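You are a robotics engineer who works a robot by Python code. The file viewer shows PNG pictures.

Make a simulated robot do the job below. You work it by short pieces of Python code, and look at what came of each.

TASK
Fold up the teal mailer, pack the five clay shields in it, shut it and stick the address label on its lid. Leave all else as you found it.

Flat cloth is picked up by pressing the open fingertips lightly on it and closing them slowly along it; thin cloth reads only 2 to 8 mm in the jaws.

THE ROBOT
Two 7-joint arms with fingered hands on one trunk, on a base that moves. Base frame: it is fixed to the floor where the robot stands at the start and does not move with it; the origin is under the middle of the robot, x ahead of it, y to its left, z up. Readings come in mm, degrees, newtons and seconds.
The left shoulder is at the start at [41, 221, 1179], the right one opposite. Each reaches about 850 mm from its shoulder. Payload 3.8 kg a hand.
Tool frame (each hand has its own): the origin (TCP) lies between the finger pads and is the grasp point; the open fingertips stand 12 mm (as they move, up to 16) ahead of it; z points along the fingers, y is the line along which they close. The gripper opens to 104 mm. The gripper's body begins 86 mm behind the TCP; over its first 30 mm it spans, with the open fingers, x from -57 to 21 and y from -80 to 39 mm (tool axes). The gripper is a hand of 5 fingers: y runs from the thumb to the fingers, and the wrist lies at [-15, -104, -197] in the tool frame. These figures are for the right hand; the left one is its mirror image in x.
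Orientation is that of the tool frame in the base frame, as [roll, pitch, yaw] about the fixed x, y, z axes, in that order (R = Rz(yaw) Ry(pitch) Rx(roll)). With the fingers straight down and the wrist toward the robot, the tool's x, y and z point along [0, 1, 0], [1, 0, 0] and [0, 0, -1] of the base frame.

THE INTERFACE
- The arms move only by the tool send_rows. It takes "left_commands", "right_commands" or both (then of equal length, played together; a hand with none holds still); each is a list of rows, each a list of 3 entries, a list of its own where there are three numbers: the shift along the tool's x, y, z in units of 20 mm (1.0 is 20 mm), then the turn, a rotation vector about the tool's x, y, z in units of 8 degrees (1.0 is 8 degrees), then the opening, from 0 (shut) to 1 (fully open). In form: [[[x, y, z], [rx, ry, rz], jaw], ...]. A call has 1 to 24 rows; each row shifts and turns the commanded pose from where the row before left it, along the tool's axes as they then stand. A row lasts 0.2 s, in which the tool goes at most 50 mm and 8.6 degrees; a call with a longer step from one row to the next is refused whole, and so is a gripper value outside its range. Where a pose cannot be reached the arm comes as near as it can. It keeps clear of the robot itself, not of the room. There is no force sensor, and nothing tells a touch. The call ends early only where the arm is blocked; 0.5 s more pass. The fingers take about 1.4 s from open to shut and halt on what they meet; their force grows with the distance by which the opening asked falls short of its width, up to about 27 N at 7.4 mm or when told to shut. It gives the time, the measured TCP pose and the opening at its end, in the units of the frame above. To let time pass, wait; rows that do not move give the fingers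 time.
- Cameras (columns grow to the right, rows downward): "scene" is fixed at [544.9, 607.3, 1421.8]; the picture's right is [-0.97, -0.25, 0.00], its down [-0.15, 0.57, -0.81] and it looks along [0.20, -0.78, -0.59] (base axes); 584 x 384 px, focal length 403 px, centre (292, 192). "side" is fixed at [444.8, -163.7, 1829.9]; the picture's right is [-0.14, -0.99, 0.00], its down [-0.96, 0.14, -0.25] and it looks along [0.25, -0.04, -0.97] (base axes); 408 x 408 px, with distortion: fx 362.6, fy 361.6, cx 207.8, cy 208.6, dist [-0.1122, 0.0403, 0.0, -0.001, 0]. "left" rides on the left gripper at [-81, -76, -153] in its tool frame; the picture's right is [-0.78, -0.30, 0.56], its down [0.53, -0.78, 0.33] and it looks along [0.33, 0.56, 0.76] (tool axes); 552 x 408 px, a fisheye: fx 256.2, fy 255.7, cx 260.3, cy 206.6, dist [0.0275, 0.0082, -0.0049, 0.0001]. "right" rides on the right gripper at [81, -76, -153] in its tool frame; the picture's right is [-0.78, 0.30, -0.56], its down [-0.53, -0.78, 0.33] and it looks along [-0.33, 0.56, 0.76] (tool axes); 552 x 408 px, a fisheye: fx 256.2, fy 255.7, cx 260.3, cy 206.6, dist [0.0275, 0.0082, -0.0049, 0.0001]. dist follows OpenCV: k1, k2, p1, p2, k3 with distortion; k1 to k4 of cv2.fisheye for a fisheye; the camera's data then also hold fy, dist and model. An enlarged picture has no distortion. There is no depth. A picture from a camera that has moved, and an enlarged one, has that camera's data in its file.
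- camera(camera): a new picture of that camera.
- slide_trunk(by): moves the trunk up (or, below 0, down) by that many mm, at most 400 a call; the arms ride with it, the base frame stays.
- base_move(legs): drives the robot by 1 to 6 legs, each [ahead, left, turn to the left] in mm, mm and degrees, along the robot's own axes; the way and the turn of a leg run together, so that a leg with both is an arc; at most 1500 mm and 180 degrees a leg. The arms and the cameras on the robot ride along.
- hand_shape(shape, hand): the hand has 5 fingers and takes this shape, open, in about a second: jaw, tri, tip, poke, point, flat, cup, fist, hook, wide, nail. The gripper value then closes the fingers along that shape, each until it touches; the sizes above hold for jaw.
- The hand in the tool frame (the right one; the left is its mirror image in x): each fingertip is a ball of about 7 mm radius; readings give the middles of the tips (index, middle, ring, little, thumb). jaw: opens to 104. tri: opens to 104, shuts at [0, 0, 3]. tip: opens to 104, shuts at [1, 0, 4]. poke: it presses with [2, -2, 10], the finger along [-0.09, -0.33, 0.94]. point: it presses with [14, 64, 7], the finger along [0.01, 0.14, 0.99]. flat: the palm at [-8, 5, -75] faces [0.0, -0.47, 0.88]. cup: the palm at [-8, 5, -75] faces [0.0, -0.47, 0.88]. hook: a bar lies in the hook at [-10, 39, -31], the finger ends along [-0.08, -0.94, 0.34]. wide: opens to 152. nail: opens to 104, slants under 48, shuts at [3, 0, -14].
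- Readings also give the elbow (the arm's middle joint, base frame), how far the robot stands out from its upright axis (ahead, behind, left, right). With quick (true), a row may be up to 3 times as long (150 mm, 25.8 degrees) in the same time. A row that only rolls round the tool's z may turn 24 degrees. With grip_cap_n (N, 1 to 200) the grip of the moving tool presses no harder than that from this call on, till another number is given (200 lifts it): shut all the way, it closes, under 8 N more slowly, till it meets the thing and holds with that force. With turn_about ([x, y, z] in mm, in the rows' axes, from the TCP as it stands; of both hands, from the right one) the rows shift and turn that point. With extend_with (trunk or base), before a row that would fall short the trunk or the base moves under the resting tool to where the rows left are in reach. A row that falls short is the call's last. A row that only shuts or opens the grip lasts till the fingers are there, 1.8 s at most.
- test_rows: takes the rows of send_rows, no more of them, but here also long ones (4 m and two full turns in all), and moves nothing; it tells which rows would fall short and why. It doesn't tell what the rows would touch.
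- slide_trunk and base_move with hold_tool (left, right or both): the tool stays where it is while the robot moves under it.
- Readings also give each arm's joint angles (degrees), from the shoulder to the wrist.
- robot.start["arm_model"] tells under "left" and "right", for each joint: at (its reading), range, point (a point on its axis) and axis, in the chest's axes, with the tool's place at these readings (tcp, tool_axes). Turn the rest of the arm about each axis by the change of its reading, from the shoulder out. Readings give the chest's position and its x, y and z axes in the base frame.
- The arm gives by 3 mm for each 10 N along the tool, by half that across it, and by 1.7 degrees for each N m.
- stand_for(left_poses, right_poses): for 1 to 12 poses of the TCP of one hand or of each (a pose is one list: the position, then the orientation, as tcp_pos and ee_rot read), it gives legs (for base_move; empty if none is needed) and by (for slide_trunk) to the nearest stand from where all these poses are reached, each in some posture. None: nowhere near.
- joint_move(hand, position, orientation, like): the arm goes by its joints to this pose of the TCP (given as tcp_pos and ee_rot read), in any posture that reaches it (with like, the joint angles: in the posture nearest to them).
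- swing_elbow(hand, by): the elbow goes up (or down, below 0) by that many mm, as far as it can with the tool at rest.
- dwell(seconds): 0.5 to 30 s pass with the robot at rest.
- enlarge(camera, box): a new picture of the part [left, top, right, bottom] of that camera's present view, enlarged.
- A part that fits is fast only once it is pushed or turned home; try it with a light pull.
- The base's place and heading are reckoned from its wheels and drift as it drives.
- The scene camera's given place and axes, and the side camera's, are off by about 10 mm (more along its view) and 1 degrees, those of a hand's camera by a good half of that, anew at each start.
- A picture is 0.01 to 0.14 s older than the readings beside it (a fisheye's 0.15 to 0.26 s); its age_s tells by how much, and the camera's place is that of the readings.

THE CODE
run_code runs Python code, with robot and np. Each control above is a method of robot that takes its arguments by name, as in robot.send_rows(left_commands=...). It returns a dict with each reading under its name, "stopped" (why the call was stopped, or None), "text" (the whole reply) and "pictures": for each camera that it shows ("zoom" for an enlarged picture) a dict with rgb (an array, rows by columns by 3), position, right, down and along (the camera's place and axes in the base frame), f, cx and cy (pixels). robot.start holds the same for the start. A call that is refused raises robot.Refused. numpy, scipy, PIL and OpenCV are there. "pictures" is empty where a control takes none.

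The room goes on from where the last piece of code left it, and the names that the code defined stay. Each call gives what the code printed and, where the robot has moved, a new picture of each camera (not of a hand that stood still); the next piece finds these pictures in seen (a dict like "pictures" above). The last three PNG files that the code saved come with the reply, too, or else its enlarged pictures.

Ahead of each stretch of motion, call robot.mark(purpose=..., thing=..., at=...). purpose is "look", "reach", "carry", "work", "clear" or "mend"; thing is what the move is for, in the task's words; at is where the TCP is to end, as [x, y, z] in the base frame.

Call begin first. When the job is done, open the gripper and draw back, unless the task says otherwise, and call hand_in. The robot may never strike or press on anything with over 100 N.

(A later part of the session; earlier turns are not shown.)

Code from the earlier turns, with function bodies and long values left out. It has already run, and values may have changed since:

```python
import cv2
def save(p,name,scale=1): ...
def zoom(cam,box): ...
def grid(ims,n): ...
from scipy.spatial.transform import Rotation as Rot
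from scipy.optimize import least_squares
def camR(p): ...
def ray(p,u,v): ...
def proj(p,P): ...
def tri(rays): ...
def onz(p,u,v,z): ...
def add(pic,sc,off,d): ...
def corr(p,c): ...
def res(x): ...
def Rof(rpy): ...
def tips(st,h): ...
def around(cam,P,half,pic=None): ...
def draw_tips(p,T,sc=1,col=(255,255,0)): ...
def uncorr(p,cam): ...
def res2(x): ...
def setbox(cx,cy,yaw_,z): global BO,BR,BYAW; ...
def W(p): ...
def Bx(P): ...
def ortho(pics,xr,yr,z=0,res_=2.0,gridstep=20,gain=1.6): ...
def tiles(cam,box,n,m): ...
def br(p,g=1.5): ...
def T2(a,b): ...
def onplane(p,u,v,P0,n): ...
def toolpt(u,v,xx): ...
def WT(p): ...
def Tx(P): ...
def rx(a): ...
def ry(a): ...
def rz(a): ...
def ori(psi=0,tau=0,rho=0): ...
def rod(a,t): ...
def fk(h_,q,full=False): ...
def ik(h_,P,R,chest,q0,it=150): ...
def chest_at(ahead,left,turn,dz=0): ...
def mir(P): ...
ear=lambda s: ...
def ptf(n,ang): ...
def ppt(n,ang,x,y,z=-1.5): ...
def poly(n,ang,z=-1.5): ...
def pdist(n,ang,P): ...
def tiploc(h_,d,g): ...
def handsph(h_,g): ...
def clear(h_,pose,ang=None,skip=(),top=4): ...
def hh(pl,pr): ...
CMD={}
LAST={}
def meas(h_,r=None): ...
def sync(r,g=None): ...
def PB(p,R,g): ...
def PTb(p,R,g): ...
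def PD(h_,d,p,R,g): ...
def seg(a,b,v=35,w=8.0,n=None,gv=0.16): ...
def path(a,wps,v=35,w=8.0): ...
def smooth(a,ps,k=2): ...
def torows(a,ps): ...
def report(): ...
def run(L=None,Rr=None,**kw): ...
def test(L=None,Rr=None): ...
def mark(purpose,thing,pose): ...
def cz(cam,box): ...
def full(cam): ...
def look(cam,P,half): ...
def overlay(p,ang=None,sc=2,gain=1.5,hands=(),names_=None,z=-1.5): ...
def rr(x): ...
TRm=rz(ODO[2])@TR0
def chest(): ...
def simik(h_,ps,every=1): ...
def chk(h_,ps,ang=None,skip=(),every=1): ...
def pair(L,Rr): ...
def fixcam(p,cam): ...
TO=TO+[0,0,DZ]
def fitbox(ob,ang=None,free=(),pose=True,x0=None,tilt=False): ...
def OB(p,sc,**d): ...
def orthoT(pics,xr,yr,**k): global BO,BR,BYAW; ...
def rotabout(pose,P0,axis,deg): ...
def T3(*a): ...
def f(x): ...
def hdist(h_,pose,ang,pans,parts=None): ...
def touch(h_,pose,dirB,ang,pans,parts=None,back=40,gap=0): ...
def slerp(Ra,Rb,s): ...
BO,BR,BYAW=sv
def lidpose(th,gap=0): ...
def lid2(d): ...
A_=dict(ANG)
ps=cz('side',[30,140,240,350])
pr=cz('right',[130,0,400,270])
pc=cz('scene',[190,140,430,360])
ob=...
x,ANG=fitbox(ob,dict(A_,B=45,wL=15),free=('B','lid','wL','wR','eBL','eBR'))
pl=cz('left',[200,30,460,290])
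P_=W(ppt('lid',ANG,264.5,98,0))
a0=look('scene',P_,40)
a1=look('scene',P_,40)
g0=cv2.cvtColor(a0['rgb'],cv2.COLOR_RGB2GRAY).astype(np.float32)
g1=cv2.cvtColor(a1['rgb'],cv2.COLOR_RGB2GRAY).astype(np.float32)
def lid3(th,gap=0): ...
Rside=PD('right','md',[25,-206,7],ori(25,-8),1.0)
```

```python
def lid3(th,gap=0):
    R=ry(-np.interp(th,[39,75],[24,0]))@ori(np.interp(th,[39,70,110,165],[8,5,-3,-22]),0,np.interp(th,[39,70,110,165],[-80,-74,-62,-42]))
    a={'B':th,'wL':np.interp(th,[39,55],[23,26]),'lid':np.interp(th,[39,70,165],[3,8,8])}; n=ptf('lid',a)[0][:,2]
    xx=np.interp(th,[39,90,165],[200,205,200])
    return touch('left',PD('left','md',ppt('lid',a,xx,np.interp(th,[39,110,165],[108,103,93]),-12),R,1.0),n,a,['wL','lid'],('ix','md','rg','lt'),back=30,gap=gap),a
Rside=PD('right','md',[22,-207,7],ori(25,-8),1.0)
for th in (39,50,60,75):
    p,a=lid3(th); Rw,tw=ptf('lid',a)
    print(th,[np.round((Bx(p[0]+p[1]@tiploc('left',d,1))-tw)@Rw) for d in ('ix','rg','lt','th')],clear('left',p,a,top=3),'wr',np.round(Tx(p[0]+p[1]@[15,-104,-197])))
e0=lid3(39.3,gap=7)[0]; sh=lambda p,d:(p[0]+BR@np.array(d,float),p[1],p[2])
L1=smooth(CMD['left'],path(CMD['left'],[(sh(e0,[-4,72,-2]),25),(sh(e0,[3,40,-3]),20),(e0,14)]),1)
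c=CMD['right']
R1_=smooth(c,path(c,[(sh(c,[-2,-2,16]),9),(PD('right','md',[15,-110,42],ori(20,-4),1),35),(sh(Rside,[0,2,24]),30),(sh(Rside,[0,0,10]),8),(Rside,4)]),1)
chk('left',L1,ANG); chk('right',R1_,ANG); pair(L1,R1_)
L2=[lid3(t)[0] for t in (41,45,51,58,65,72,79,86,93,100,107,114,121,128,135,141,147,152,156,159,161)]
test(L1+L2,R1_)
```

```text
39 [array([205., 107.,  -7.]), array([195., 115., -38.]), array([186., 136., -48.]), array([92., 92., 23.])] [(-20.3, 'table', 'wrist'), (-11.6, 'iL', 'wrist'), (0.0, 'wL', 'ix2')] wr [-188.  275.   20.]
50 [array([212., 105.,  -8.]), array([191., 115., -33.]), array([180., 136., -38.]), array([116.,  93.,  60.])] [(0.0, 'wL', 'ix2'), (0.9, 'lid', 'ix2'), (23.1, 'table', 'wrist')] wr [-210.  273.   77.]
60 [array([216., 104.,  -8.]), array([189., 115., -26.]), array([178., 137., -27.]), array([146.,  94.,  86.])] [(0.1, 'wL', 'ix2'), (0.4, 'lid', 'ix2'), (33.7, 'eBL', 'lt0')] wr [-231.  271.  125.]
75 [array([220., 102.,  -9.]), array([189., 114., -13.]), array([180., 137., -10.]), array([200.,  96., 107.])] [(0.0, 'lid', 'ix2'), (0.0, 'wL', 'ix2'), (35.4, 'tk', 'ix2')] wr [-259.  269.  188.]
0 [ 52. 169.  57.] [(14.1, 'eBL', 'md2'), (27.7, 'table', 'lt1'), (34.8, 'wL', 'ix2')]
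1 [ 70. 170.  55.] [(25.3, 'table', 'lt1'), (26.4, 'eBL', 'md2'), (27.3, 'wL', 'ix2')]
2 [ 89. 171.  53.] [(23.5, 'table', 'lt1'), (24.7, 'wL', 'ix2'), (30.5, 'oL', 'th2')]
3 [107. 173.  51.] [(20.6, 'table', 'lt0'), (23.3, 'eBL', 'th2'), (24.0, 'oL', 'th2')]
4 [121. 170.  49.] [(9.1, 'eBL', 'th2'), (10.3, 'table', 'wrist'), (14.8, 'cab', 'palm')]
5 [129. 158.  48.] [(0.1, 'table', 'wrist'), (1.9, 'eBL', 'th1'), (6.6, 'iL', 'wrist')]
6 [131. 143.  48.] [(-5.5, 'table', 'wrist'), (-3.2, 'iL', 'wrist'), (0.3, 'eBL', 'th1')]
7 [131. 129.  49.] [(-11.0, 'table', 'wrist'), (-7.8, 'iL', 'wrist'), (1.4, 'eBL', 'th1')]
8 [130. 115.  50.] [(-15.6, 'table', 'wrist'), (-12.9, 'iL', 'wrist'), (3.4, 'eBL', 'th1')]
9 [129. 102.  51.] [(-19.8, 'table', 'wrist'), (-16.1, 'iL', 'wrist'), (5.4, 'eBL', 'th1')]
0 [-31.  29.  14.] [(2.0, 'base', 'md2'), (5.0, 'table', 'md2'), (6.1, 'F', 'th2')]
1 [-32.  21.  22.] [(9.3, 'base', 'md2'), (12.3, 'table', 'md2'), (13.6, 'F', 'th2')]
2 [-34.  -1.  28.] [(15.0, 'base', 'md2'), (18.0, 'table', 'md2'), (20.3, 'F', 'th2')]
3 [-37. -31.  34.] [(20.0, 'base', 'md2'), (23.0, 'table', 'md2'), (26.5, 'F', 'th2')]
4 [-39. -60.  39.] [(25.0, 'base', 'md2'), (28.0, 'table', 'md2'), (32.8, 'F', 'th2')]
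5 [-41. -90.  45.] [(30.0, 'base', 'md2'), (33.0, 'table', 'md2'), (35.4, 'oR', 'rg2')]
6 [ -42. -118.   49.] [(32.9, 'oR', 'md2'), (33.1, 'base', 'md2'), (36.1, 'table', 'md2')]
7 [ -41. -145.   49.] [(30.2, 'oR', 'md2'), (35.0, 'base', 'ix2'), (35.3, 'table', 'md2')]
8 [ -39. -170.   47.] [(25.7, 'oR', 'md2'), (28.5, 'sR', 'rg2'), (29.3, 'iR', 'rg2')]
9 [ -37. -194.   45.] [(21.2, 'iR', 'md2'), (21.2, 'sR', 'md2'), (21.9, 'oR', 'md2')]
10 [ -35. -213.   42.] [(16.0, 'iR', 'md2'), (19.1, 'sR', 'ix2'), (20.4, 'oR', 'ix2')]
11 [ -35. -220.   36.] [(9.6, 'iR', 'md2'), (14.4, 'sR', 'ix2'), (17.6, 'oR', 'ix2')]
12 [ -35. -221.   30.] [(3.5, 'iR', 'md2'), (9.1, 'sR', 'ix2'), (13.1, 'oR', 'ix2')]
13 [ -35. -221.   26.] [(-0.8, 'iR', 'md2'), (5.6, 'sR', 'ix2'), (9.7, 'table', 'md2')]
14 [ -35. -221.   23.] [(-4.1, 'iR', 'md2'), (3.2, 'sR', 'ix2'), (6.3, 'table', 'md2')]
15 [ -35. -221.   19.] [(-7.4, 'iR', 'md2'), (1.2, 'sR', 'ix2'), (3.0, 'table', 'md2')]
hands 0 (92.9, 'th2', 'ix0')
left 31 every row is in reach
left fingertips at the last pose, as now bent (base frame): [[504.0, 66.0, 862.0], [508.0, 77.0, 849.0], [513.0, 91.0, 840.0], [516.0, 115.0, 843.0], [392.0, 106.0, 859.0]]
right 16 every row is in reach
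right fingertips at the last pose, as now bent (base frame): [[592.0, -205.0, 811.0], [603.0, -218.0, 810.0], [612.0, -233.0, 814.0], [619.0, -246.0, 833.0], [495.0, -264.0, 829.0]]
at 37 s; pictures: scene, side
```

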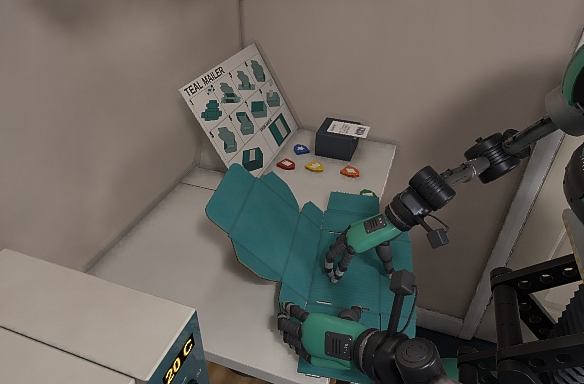

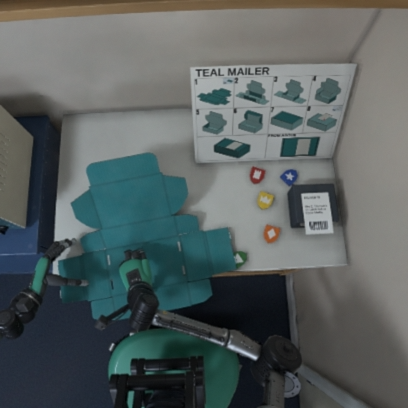

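```python
def lid3(th,gap=0):
    R=ry(np.interp(th,[39,75],[20,0]))@ori(np.interp(th,[39,70,110,165],[10,5,-3,-22]),0,np.interp(th,[39,70,110,165],[-82,-74,-62,-42]))
    a={'B':th,'wL':np.interp(th,[39,55],[23,26]),'lid':np.interp(th,[39,70,165],[3,8,8])}; n=ptf('lid',a)[0][:,2]
    xx=np.interp(th,[39,90,165],[200,205,200])
    return touch('left',PD('left','md',ppt('lid',a,xx,np.interp(th,[39,110,165],[108,103,93]),-12),R,1.0),n,a,['wL','lid'],('ix','md','rg','lt'),back=30,gap=gap),a
for th in (39,50,60,75):
    p,a=lid3(th); Rw,tw=ptf('lid',a)
    print(th,[np.round((Bx(p[0]+p[1]@tiploc('left',d,1))-tw)@Rw) for d in ('ix','rg','lt','th')],clear('left',p,a,top=3),clear('left',p,None,top=2),'wr',np.round(Tx(p[0]+p[1]@[15,-104,-197])))
e0=lid3(39.3,gap=7)[0]
m1=sh(e0,[-4,52,-2]); m1=(m1[0],slerp(CMD['left'][1],e0[1],.7),1.0)
L1=smooth(CMD['left'],path(CMD['left'],[(m1,22),(sh(e0,[3,28,-3]),16),(e0,12)]),1)
chk('left',L1,ANG)
L2=[lid3(t)[0] for t in (41,45,51,58,65,72,79,86,93,100,107,114,121,128,135,141,147,152,156,159,161)]
test(L1+L2)
```

```text
39 [array([215., 107.,  -7.]), array([185., 114., -22.]), array([172., 135., -22.]), array([155.,  88.,  93.])] [(0.1, 'wL', 'ix2'), (2.2, 'lid', 'ix2'), (24.0, 'eBL', 'lt1')] [(43.9, 'table', 'lt1'), (117.2, 'oven', 'cam')] wr [-183.  270.  164.]
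50 [array([217., 106.,  -7.]), array([186., 114., -19.]), array([174., 136., -18.]), array([169.,  90.,  99.])] [(0.1, 'wL', 'ix2'), (1.1, 'lid', 'ix2'), (28.5, 'eBL', 'lt1')] [(65.9, 'table', 'lt1'), (132.2, 'cab', 'palm')] wr [-202.  271.  176.]
60 [array([218., 104.,  -8.]), array([187., 114., -16.]), array([176., 136., -14.]), array([182.,  92., 104.])] [(0.0, 'wL', 'ix2'), (0.5, 'lid', 'ix2'), (32.4, 'eBL', 'lt1')] [(82.5, 'table', 'lt1'), (140.7, 'oven', 'palm')] wr [-224.  270.  184.]
75 [array([220., 102.,  -9.]), array([189., 114., -13.]), array([180., 137., -10.]), array([200.,  96., 107.])] [(0.0, 'lid', 'ix2'), (0.0, 'wL', 'ix2'), (35.4, 'tk', 'ix2')] [(99.9, 'table', 'lt1'), (157.7, 'oven', 'palm')] wr [-259.  269.  188.]
0 [ 52. 164.  66.] [(14.6, 'eBL', 'md2'), (31.7, 'wL', 'ix2'), (33.2, 'table', 'lt2')]
1 [ 71. 161.  74.] [(19.9, 'wL', 'ix2'), (21.6, 'eBL', 'rg2'), (36.0, 'table', 'lt1')]
2 [ 90. 158.  82.] [(13.6, 'wL', 'ix2'), (34.9, 'eBL', 'rg2'), (38.9, 'table', 'lt1')]
3 [109. 155.  90.] [(17.0, 'wL', 'ix2'), (41.9, 'table', 'lt1'), (48.6, 'eBL', 'rg2')]
4 [124. 150.  96.] [(21.9, 'wL', 'ix2'), (43.1, 'table', 'lt1'), (51.3, 'lid', 'ix2')]
5 [131. 140.  97.] [(23.2, 'wL', 'ix2'), (40.2, 'table', 'lt1'), (42.8, 'lid', 'ix2')]
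6 [133. 129.  97.] [(21.4, 'wL', 'ix2'), (32.9, 'lid', 'ix2'), (36.8, 'table', 'lt1')]
7 [133. 119.  98.] [(17.6, 'wL', 'ix2'), (24.0, 'lid', 'ix2'), (35.6, 'eBL', 'lt0')]
8 [132. 110.  99.] [(12.7, 'wL', 'ix2'), (15.5, 'lid', 'ix2'), (30.9, 'eBL', 'lt0')]
9 [131. 100. 100.] [(6.6, 'wL', 'ix0'), (8.1, 'lid', 'ix2'), (26.1, 'eBL', 'lt0')]
left 31 left hand would fall short: row 19, 20 (row 19: joint 3, 5 at its end (1 is at the shoulder); short by 15.0 mm and 4.0 degrees; another posture of the arm reaches the last pose; with extend_with the robot looks for a place from which the rows are in reach)
left fingertips at the last pose, as now bent (base frame): [[504.0, 66.0, 862.0], [508.0, 77.0, 849.0], [513.0, 91.0, 841.0], [516.0, 114.0, 843.0], [392.0, 106.0, 859.0]]
at 37 s; pictures: scene, side
```

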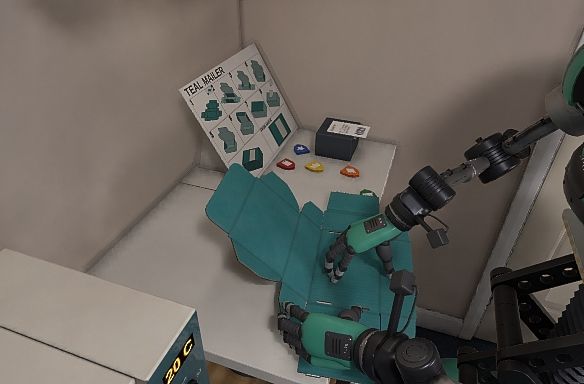

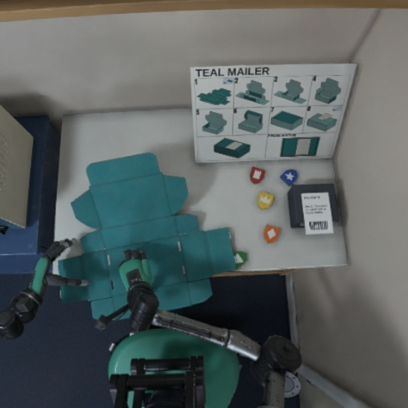

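```python
def jsim(h_,tgt,qlike,ang,n=12,show=True):
    q1,e1,e2,pts=ik(h_,tgt[0],tgt[1],chest(),qlike,it=15); q0=np.array(LAST['r'][h_+'_joint angles']); cp,cR=chest()
    print('target q',np.round(q1),round(e1,1),'elb',np.round(Tx(pts[3])))
    o='right' if h_=='left' else 'left'
    for s in np.linspace(0,1,n):
        p,R=fk(h_,q0+(q1-q0)*s); ps_=(cp+cR@p,cR@R,tgt[2])
        if show: print(round(s,2),np.round(Bx(ps_[0])),clear(h_,ps_,ang,top=2),hh(ps_,CMD[o])[0] if h_=='left' else hh(CMD[o],ps_)[0])
    return q1
for d in ([-10,85,15],[-30,95,45]):
    mj=sh(e0,d); q1=jsim('left',mj,[10,30,-5,115,45,-40,85],ANG)
```

```text
target q [  4.  45.  -4. 104.  88. -35.  53.] 0.0 elb [-525.  408.  167.]
0.0 [ 37. 169.  59.] [(14.6, 'eBL', 'md2'), (30.7, 'table', 'lt2')] 93.4
0.09 [ 47. 149.  83.] [(18.9, 'eBL', 'rg2'), (24.3, 'wL', 'ix2')] 71.4
0.18 [ 55. 133. 105.] [(15.2, 'wL', 'rg2'), (33.9, 'eBL', 'rg2')] 58.6
0.27 [ 60. 122. 123.] [(12.6, 'wL', 'rg2'), (45.4, 'eBL', 'lt2')] 54.6
0.36 [ 65. 115. 137.] [(15.0, 'wL', 'rg1'), (46.8, 'lid', 'rg2')] 57.7
0.45 [ 71. 113. 147.] [(16.7, 'wL', 'lt2'), (47.4, 'lid', 'rg2')] 64.3
0.55 [ 77. 115. 153.] [(14.5, 'wL', 'lt2'), (46.7, 'lid', 'rg2')] 72.0
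0.64 [ 84. 120. 154.] [(9.1, 'wL', 'lt2'), (44.7, 'lid', 'rg2')] 80.2
0.73 [ 92. 130. 151.] [(0.3, 'wL', 'rg1'), (44.0, 'lid', 'rg2')] 89.2
0.82 [102. 144. 143.] [(-7.6, 'wL', 'rg2'), (49.1, 'lid', 'md2')] 99.9
0.91 [112. 163. 131.] [(5.6, 'wL', 'ix2'), (61.7, 'lid', 'md2')] 113.4
1.0 [121. 185. 115.] [(36.1, 'wL', 'ix2'), (50.3, 'oven', 'palm')] 130.2
target q [ -2.  47.   3. 111.  86. -37.  58.] 0.0 elb [-545.  418.  176.]
0.0 [ 37. 169.  59.] [(14.6, 'eBL', 'md2'), (30.7, 'table', 'lt2')] 93.4
0.09 [ 44. 146.  87.] [(21.5, 'eBL', 'rg2'), (26.6, 'wL', 'md2')] 69.2
0.18 [ 49. 128. 112.] [(20.1, 'wL', 'rg2'), (39.1, 'eBL', 'lt2')] 56.1
0.27 [ 51. 116. 134.] [(24.1, 'wL', 'rg1'), (53.4, 'eBL', 'lt2')] 55.1
0.36 [ 53. 109. 151.] [(33.3, 'wL', 'lt2'), (60.1, 'lid', 'rg2')] 60.8
0.45 [ 56. 106. 164.] [(38.2, 'wL', 'lt1'), (65.5, 'lid', 'rg2')] 69.8
0.55 [ 59. 109. 172.] [(39.0, 'wL', 'lt1'), (67.9, 'lid', 'rg2')] 79.7
0.64 [ 65. 116. 175.] [(36.5, 'wL', 'lt2'), (67.9, 'lid', 'rg2')] 89.6
0.73 [ 72. 128. 174.] [(29.5, 'wL', 'rg1'), (66.2, 'lid', 'rg2')] 100.1
0.82 [ 81. 145. 168.] [(23.0, 'wL', 'rg2'), (68.3, 'lid', 'rg2')] 110.8
0.91 [ 91. 168. 159.] [(23.0, 'wL', 'rg2'), (77.2, 'eBL', 'lt2')] 124.3
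1.0 [101. 195. 145.] [(43.8, 'wL', 'md2'), (53.6, 'oven', 'palm')] 142.3
at 37 s; pictures: none, as the robot has not moved
```

```python
mj=sh(e0,[-36,95,48]); q1=jsim('left',mj,[0,35,0,113,70,-40,70],ANG,show=True)
def rpy(R): return [float(a) for a in Rot.from_matrix(R).as_euler('xyz',degrees=True)]
def jmove(h_,tgt,like):
    r=robot.joint_move(hand=h_,position=[float(a) for a in tgt[0]],orientation=rpy(tgt[1]),like=[float(a) for a in like]); LAST['r']=r; CMD[h_]=(tgt[0],tgt[1],CMD[h_][2]); print(r['stopped']); report(); return r
mark('reach','teal mailer',e0); r=jmove('left',mj,q1)
L1=smooth(CMD['left'],path(CMD['left'],[(sh(e0,[-6,62,6]),22),(sh(e0,[3,30,-3]),18),(e0,12)]),1)
chk('left',L1,ANG); test(L1+L2)
```

```text
target q [ -3.  42.   7. 113.  83. -42.  58.] 0.0 elb [-551.  400.  158.]
0.0 [ 37. 169.  59.] [(14.6, 'eBL', 'md2'), (30.7, 'table', 'lt2')] 93.4
0.09 [ 43. 141.  90.] [(23.9, 'eBL', 'rg2'), (25.1, 'wL', 'md2')] 65.2
0.18 [ 46. 119. 119.] [(23.5, 'wL', 'rg2'), (43.5, 'eBL', 'lt2')] 51.2
0.27 [ 47. 105. 143.] [(34.8, 'wL', 'lt2'), (58.9, 'lid', 'rg2')] 51.2
0.36 [ 47.  96. 162.] [(45.5, 'wL', 'lt1'), (68.5, 'lid', 'lt2')] 59.0
0.45 [ 48.  94. 177.] [(53.1, 'wL', 'lt1'), (74.4, 'lid', 'lt2')] 69.2
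0.55 [ 52.  97. 185.] [(55.1, 'wL', 'lt1'), (77.4, 'lid', 'lt2')] 79.9
0.64 [ 57. 105. 188.] [(51.0, 'wL', 'lt1'), (77.0, 'lid', 'rg1')] 90.2
0.73 [ 65. 119. 185.] [(42.9, 'wL', 'lt2'), (74.6, 'lid', 'rg2')] 100.6
0.82 [ 75. 138. 178.] [(31.1, 'wL', 'rg1'), (72.0, 'lid', 'rg2')] 111.4
0.91 [ 86. 164. 165.] [(26.0, 'wL', 'rg2'), (80.1, 'eBL', 'lt1')] 123.9
1.0 [ 95. 195. 148.] [(45.2, 'wL', 'md2'), (57.8, 'oven', 'palm')] 141.9
None
left tcpB [ 95.6 195.8 147.9] err [ 0.3  0.3 -0. ] rot [-0.1  0.1 -0.1] gap 102.2 q [ -3.  42.   7. 113.  83. -42.  58.] elbT [-554.  399.  158.]
right tcpB [-27.3  29.8   9.9] err [ 2.9 -0.4  3.6] rot [ 0.2 -0.9 -0.1] gap 102.7 q [ 35.  21. -61. 114.  11. -81.  45.] elbT [-401. -323.  136.]
0 [105. 184. 134.] [(31.7, 'wL', 'ix2'), (59.6, 'oven', 'palm'), (70.2, 'eBL', 'lt2')]
1 [115. 173. 120.] [(22.1, 'wL', 'ix2'), (58.4, 'table', 'lt1'), (60.9, 'eBL', 'lt2')]
2 [124. 161. 108.] [(21.4, 'wL', 'ix2'), (46.8, 'table', 'lt1'), (53.7, 'eBL', 'lt1')]
3 [130. 146. 101.] [(23.5, 'wL', 'ix2'), (39.9, 'table', 'lt1'), (47.8, 'eBL', 'lt1')]
4 [133. 132.  98.] [(22.0, 'wL', 'ix2'), (35.3, 'lid', 'ix2'), (36.8, 'table', 'lt1')]
5 [133. 120.  98.] [(18.1, 'wL', 'ix2'), (25.1, 'lid', 'ix2'), (36.2, 'eBL', 'lt0')]
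6 [132. 110.  99.] [(12.9, 'wL', 'ix2'), (16.0, 'lid', 'ix2'), (31.2, 'eBL', 'lt0')]
7 [131. 100. 100.] [(6.6, 'wL', 'ix0'), (8.1, 'lid', 'ix2'), (26.1, 'eBL', 'lt0')]
left 29 every row is in reach
left fingertips at the last pose, as now bent (base frame): [[501.0, 66.0, 862.0], [505.0, 77.0, 849.0], [510.0, 91.0, 841.0], [514.0, 114.0, 843.0], [389.0, 106.0, 859.0]]
at 39 s; pictures: scene, left, side
```

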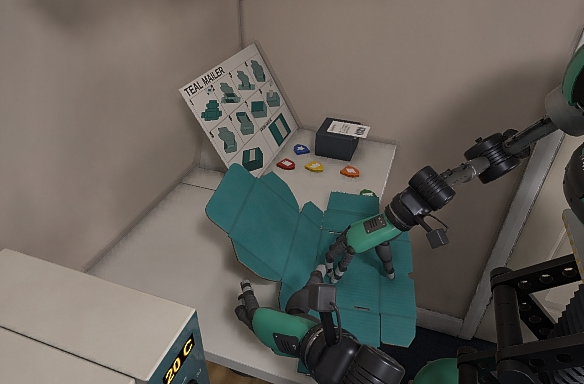

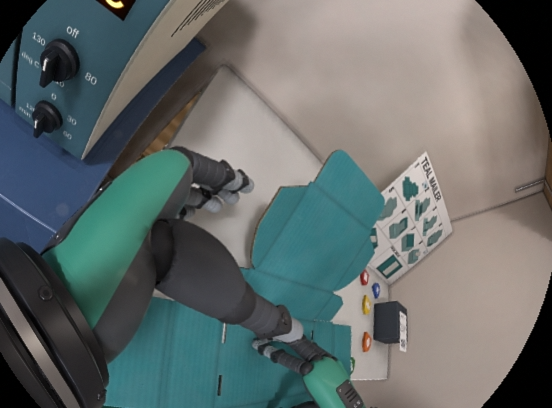

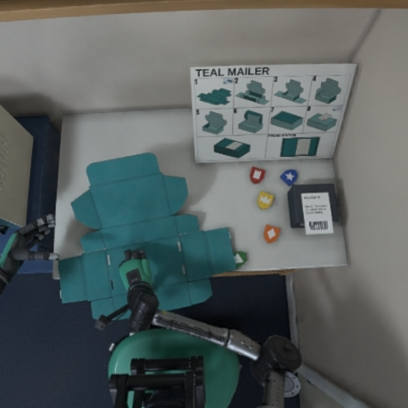

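```python
Rside=PD('right','md',[22,-207,8],ori(25,-8),1.0); c=CMD['right']
R1_=smooth(c,path(c,[(sh(c,[-2,-2,16]),9),(PD('right','md',[15,-110,40],ori(20,-4),1),38),(sh(Rside,[0,2,22]),34),(sh(Rside,[0,0,8]),8),(Rside,4)]),1)
mark('reach','teal mailer',e0); r=run(L1,R1_)
print(Bx(tips(r,'right')))
ps=cz('side',[30,140,260,370]); save(overlay(ps,ANG,z=0,sc=2.5),'a.png')
```

```text
left tcpB [131.6 101.5 100.6] err [0.3 1.  0.7] rot [-0.1  0.  -0.2] gap 102.2 q [ 11.  31. -11. 103.  67. -37.  63.] elbT [-496.  348.  127.]
right tcpB [ -34.  -218.9   21.8] err [0.9 2.5 1.4] rot [ 0.4 -0.7 -0.2] gap 102.1 q [ 30.  60. -39. 116.  55. -63.  10.] elbT [-465. -483.  232.]
[[  13.  -190.6   11.4]
 [  22.8 -204.8   10.6]
 [  30.7 -218.5   14.6]
 [  36.4 -232.3   34. ]
 [ -87.7 -244.4   27.2]]
at 42 s; pictures: scene, right, left, side, a.png
```

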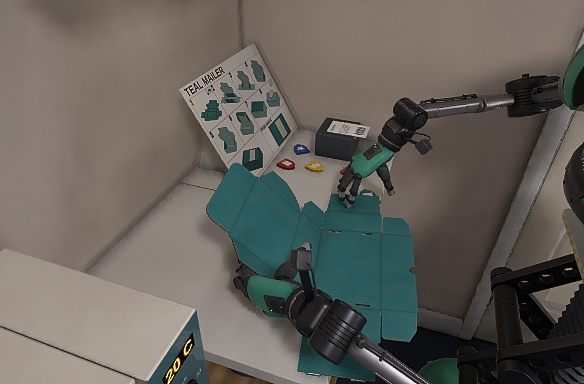

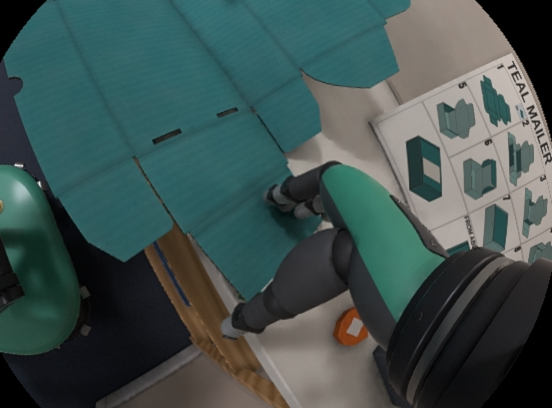

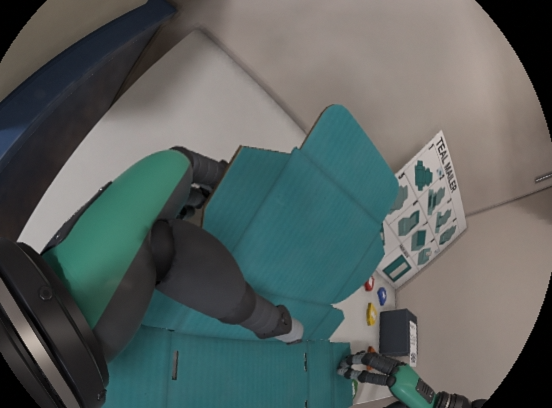

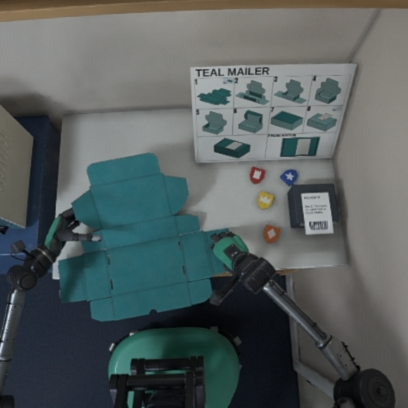

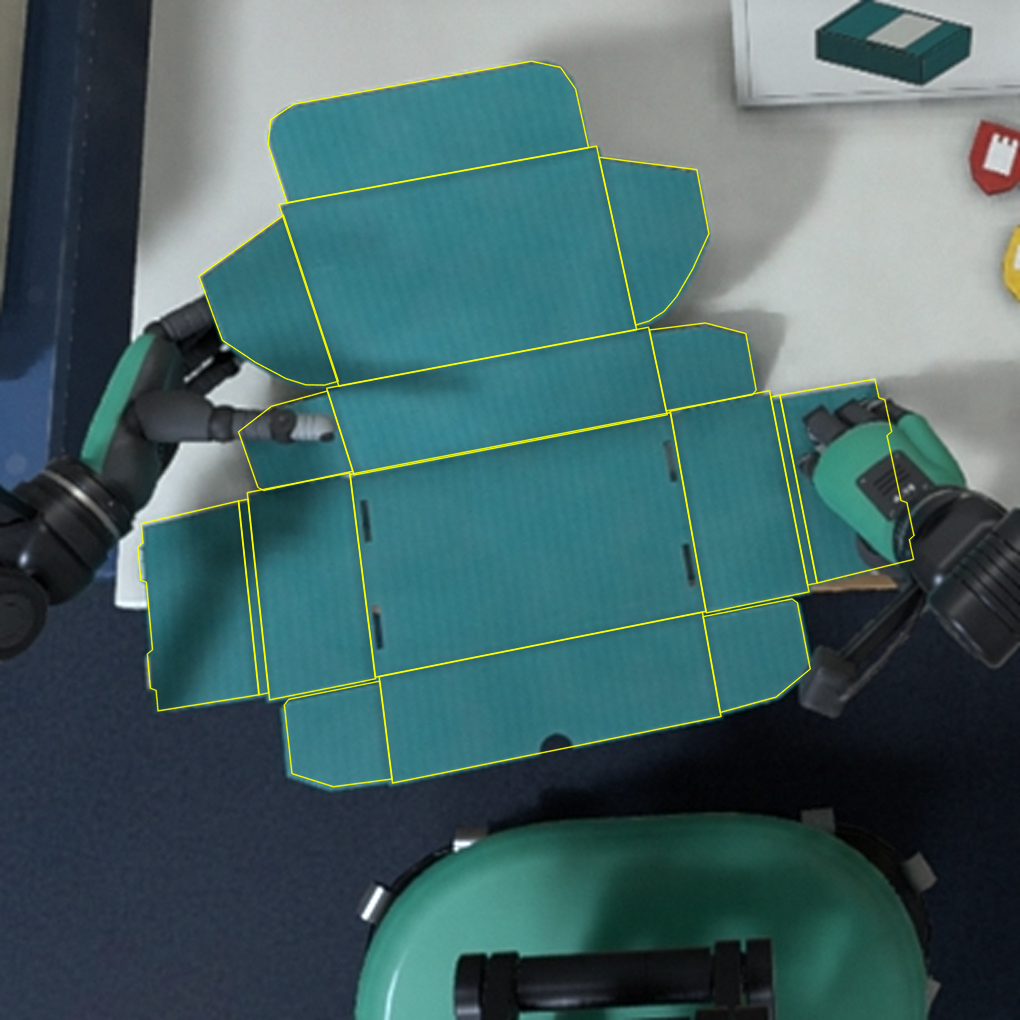

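```python
mark('work','teal mailer',L2[-1])
r=run(L2,seg(CMD['right'],sh(CMD['right'],[0,0,-1.5]),n=1))
A_=dict(ANG); A_.update(B=161,lid=8,wL=26)
ps=cz('side',[30,170,260,400]); pc=cz('scene',[250,200,490,358]); pr=cz('right',[0,0,330,330])
save(overlay(ps,A_,z=-3,sc=2.5),'a.png'); save(overlay(pc,A_,z=-3),'b.png'); save(overlay(pr,A_,z=-3),'c.png')
```

```text
left tcpB [-116.9  110.5   55.8] err [-1.1  0.8  0.2] rot [ 0.1 -0.2  0.1] gap 101.1 q [-28.  57.  -2. 138.  63. -35.  32.] elbT [-611.  446.  225.]
right tcpB [ -32.6 -219.1   21.1] err [2.3 2.3 2.2] rot [ 0.6 -1.  -0. ] gap 102.8 q [ 29.  60. -39. 117.  55. -62.  10.] elbT [-463. -483.  232.]
at 47 s; pictures: scene, left, side, a.png, b.png, c.png
```

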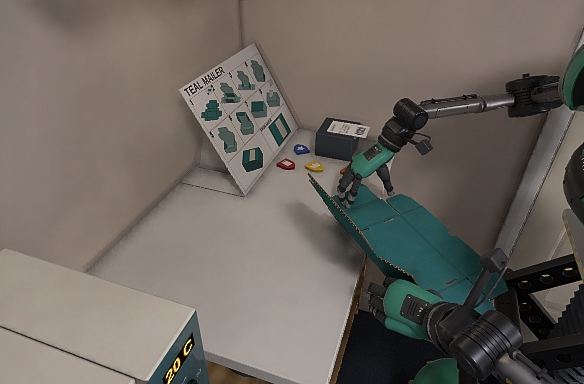

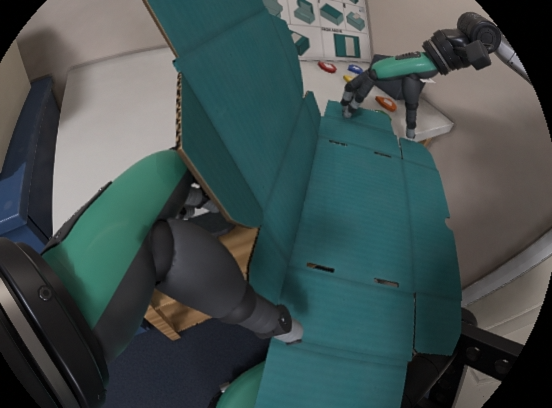

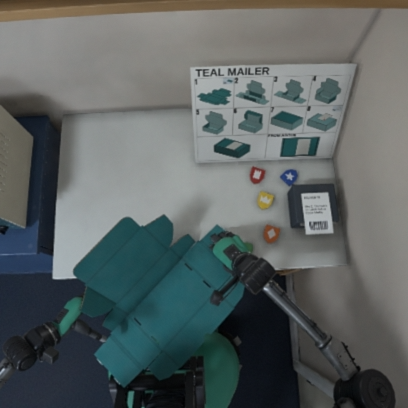

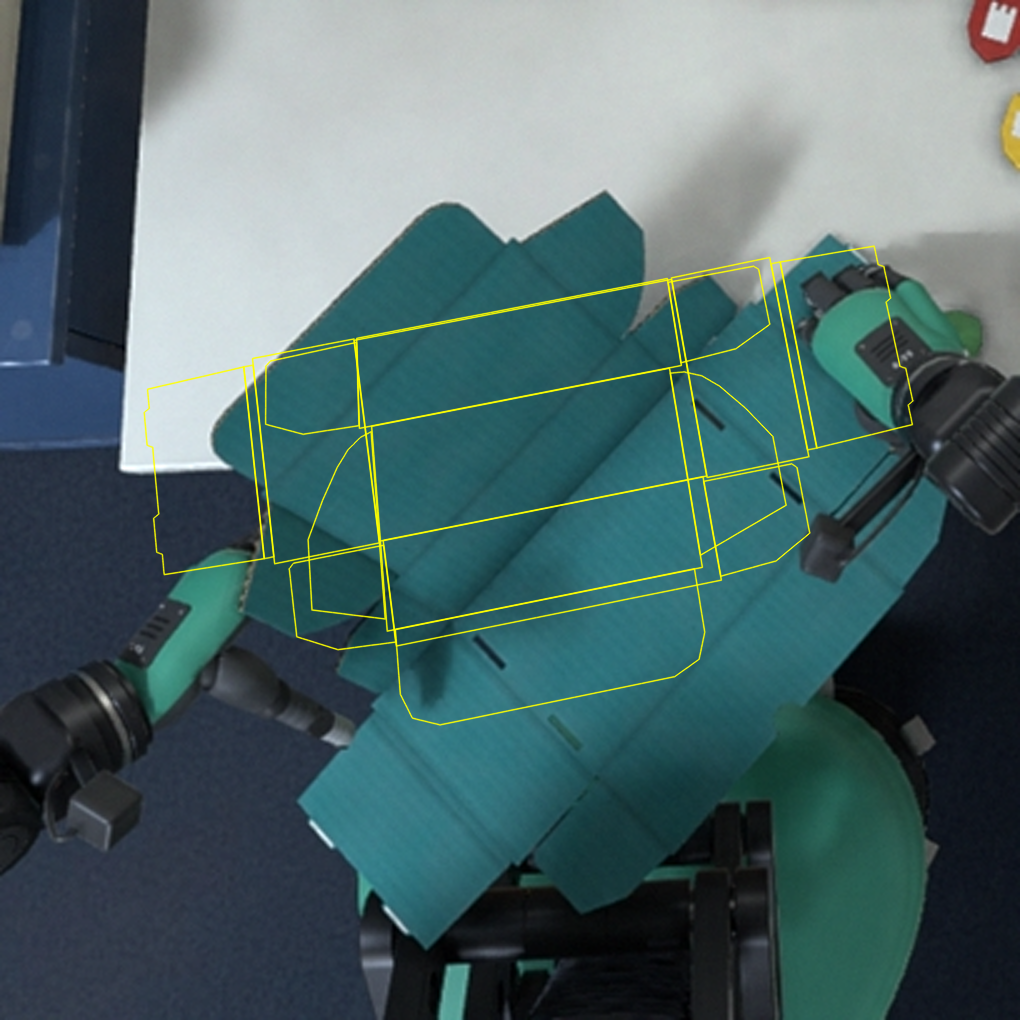

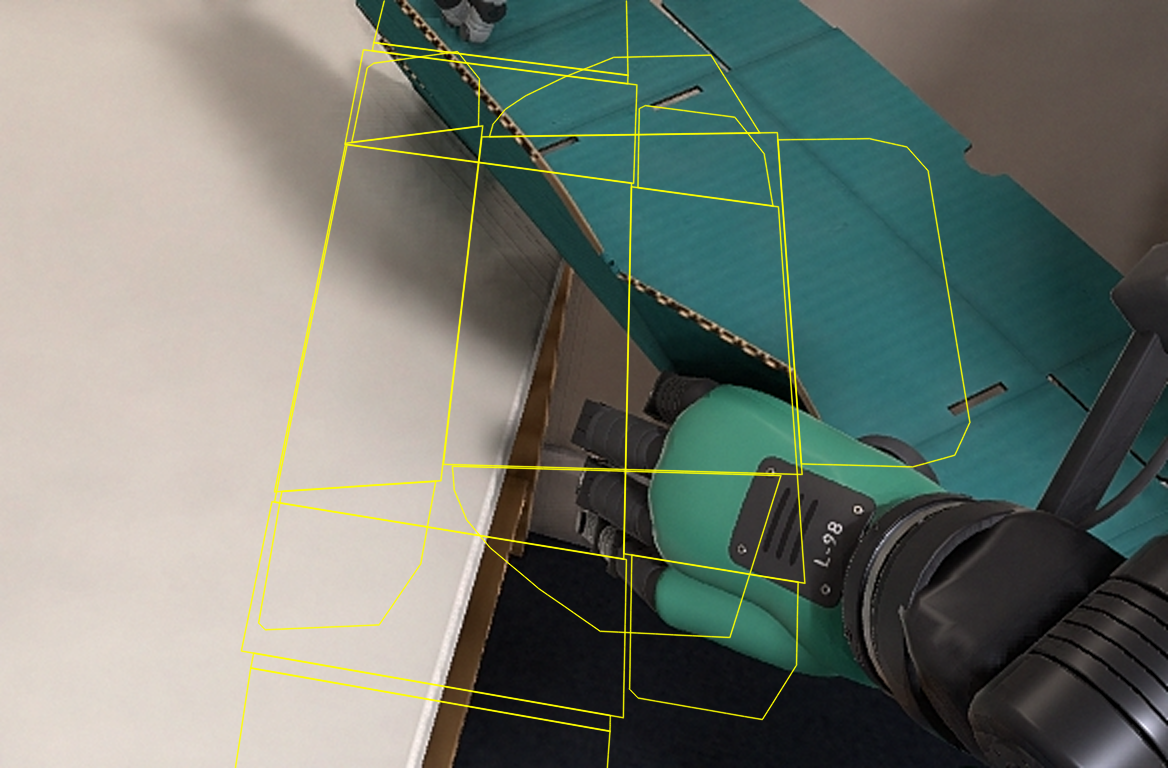

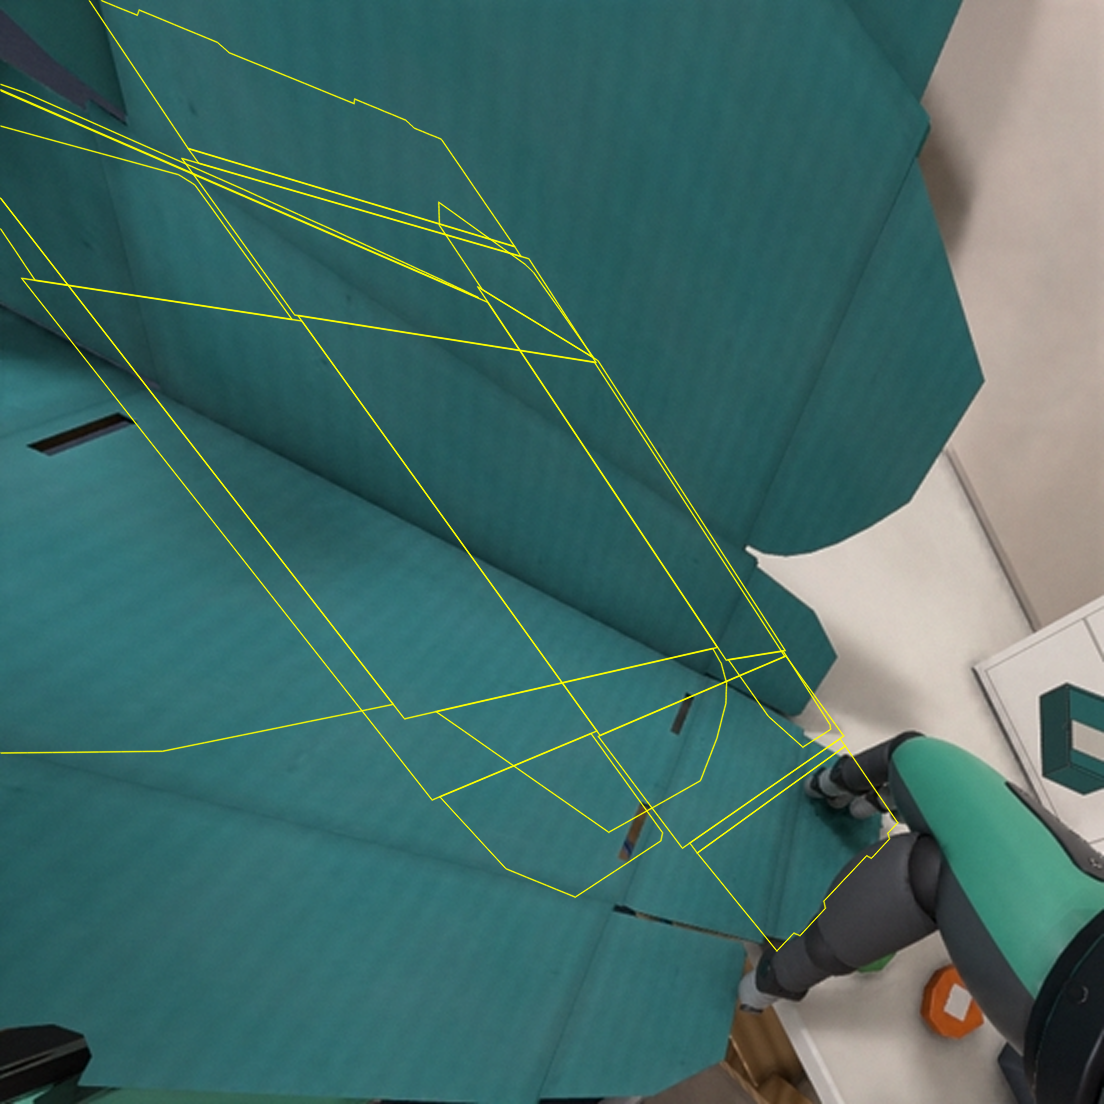

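```python
def fit6(ob,ang,free,x0):
    ang=dict(ang)
    def f(x):
        a=dict(ang); a.update({k:x[6+i] for i,k in enumerate(free)}); Rb=TRm@rz(x[3])@ry(x[4])@rx(x[5]); r=[]
        for p,(n,px,py,pz),u,v in ob:
            P=WT(x[:3])+Rb@ppt(n,a,px,py,pz); r+=list((proj(p,P)[0]-[u,v])*((P-p['position'])@p['along'])/p['f'])
        return np.r_[r,[0.03*(x[6+i]-ang.get(k,0)) for i,k in enumerate(free)]]
    s=least_squares(f,np.r_[x0,[ang.get(k,0) for k in free]],loss='soft_l1',f_scale=2); x=s.x
    ang.update({k:round(float(x[6+i]),1) for i,k in enumerate(free)}); print('T',x[:3],'ypr',x[3:6],{k:ang[k] for k in free},'res',np.round(s.fun[:2*len(ob)],1))
    return WT(x[:3]),TRm@rz(x[3])@ry(x[4])@rx(x[5]),ang,x
pl=cz('left',[130,0,520,390]); save(br(pl),'a.png',2)
ob=OB(ps,2.5,wR=(605,191),wR2=(644,232),lidR=(513,238),iRB=(830,235),iLB=(298,801),iLF=(428,949),eLF=(582,913),fR=(904,593),sRB=(709,414),sRF=(785,488),sLB=(489,652),sLF=(565,733),eLB=(337,669),eRB=(713,280),eRF=(940,535),wL2=(243,611))+OB(pr,2,wR=(984,380),wR2=(911,500),lidR=(930,124),eRB=(837,656),sRB=(682,713),sRF=(633,831),sLB=(81,434),eRF=(727,1060))+OB(pc,2,sLF=(977,398),sRF=(676,97),fR=(838,28),wL=(792,372),lidL=(612,262))
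BO,BR,ANG,x6=fit6(ob,dict(B=70,lid=5,wL=50),('B','lid','wL','oL','oR','F','sR','iR'),[-235,-30,0,42,0,0])
print('R tips',Bx(tips(LAST['r'],'right')),'\nL tips',Bx(tips(LAST['r'],'left')),'\nL tips T',Tx(tips(LAST['r'],'left')))
print(clear('left',(*meas('left'),1.0),ANG,top=6)); print(clear('right',(*meas('right'),1.0),ANG,top=6))
save(overlay(ps,ANG,z=0,sc=2.5,hands=('left','right')),'b.png'); save(overlay(pl,ANG,z=0),'c.png')
```

```text
T [-251.7  -76.     5.3] ypr [44.3  6.  -1.6] {'B': 64.1, 'lid': 0.2, 'wL': 20.3, 'oL': -1.0, 'oR': -3.9, 'F': -1.1, 'sR': -1.4, 'iR': -1.3} res [  1.8  -0.5  -0.   -1.7   0.4  -0.3  -0.1  -0.    0.1  -1.2  -1.   -0.7  -1.   -0.1   0.   -1.5  -0.4   0.3   0.7  -0.1   0.   -0.7  -0.   -0.9  -0.4   2.5
  -0.8  -2.7   4.8 -24.2  26.5  13.5  -0.1  -0.1  -0.8   0.6  -0.5  -2.   -0.1   1.4  -1.2   0.4  -0.9   1.   -3.7  -1.1  -1.8   2.   -0.9   0.1  -0.2   0.3
  -1.3  -0.   -1.7   2.   -0.3   0.9]
R tips [[  26.2 -186.7    3.1]
 [  26.2 -204.3    2.1]
 [  23.9 -219.8    5.2]
 [  18.4 -234.9   23.7]
 [ -88.1 -171.7    6.8]] 
L tips [[111.7  86.6  66.2]
 [129.6  85.7  55.7]
 [143.4  94.   49.4]
 [160.5 111.4  54.9]
 [ 56.8 181.7  61.1]] 
L tips T [[-229.3   69.6   57. ]
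 [-216.5   80.4   44.7]
 [-212.9   95.4   36.8]
 [-212.6  120.2   40. ]
 [-335.3   98.7   55. ]]
[(4.1, 'wL', 'ix0'), (4.2, 'lid', 'ix0'), (15.6, 'B', 'ix2'), (27.8, 'eBL', 'ix2'), (43.0, 'tk', 'palm'), (48.4, 'table', 'rg2')]
[(0.6, 'eFR', 'th2'), (2.0, 'iR', 'md2'), (3.0, 'sR', 'ix2'), (5.8, 'table', 'md2'), (6.1, 'oR', 'ix2'), (34.3, 'eBR', 'ix2')]
at 47 s; pictures: a.png, b.png, c.png
```

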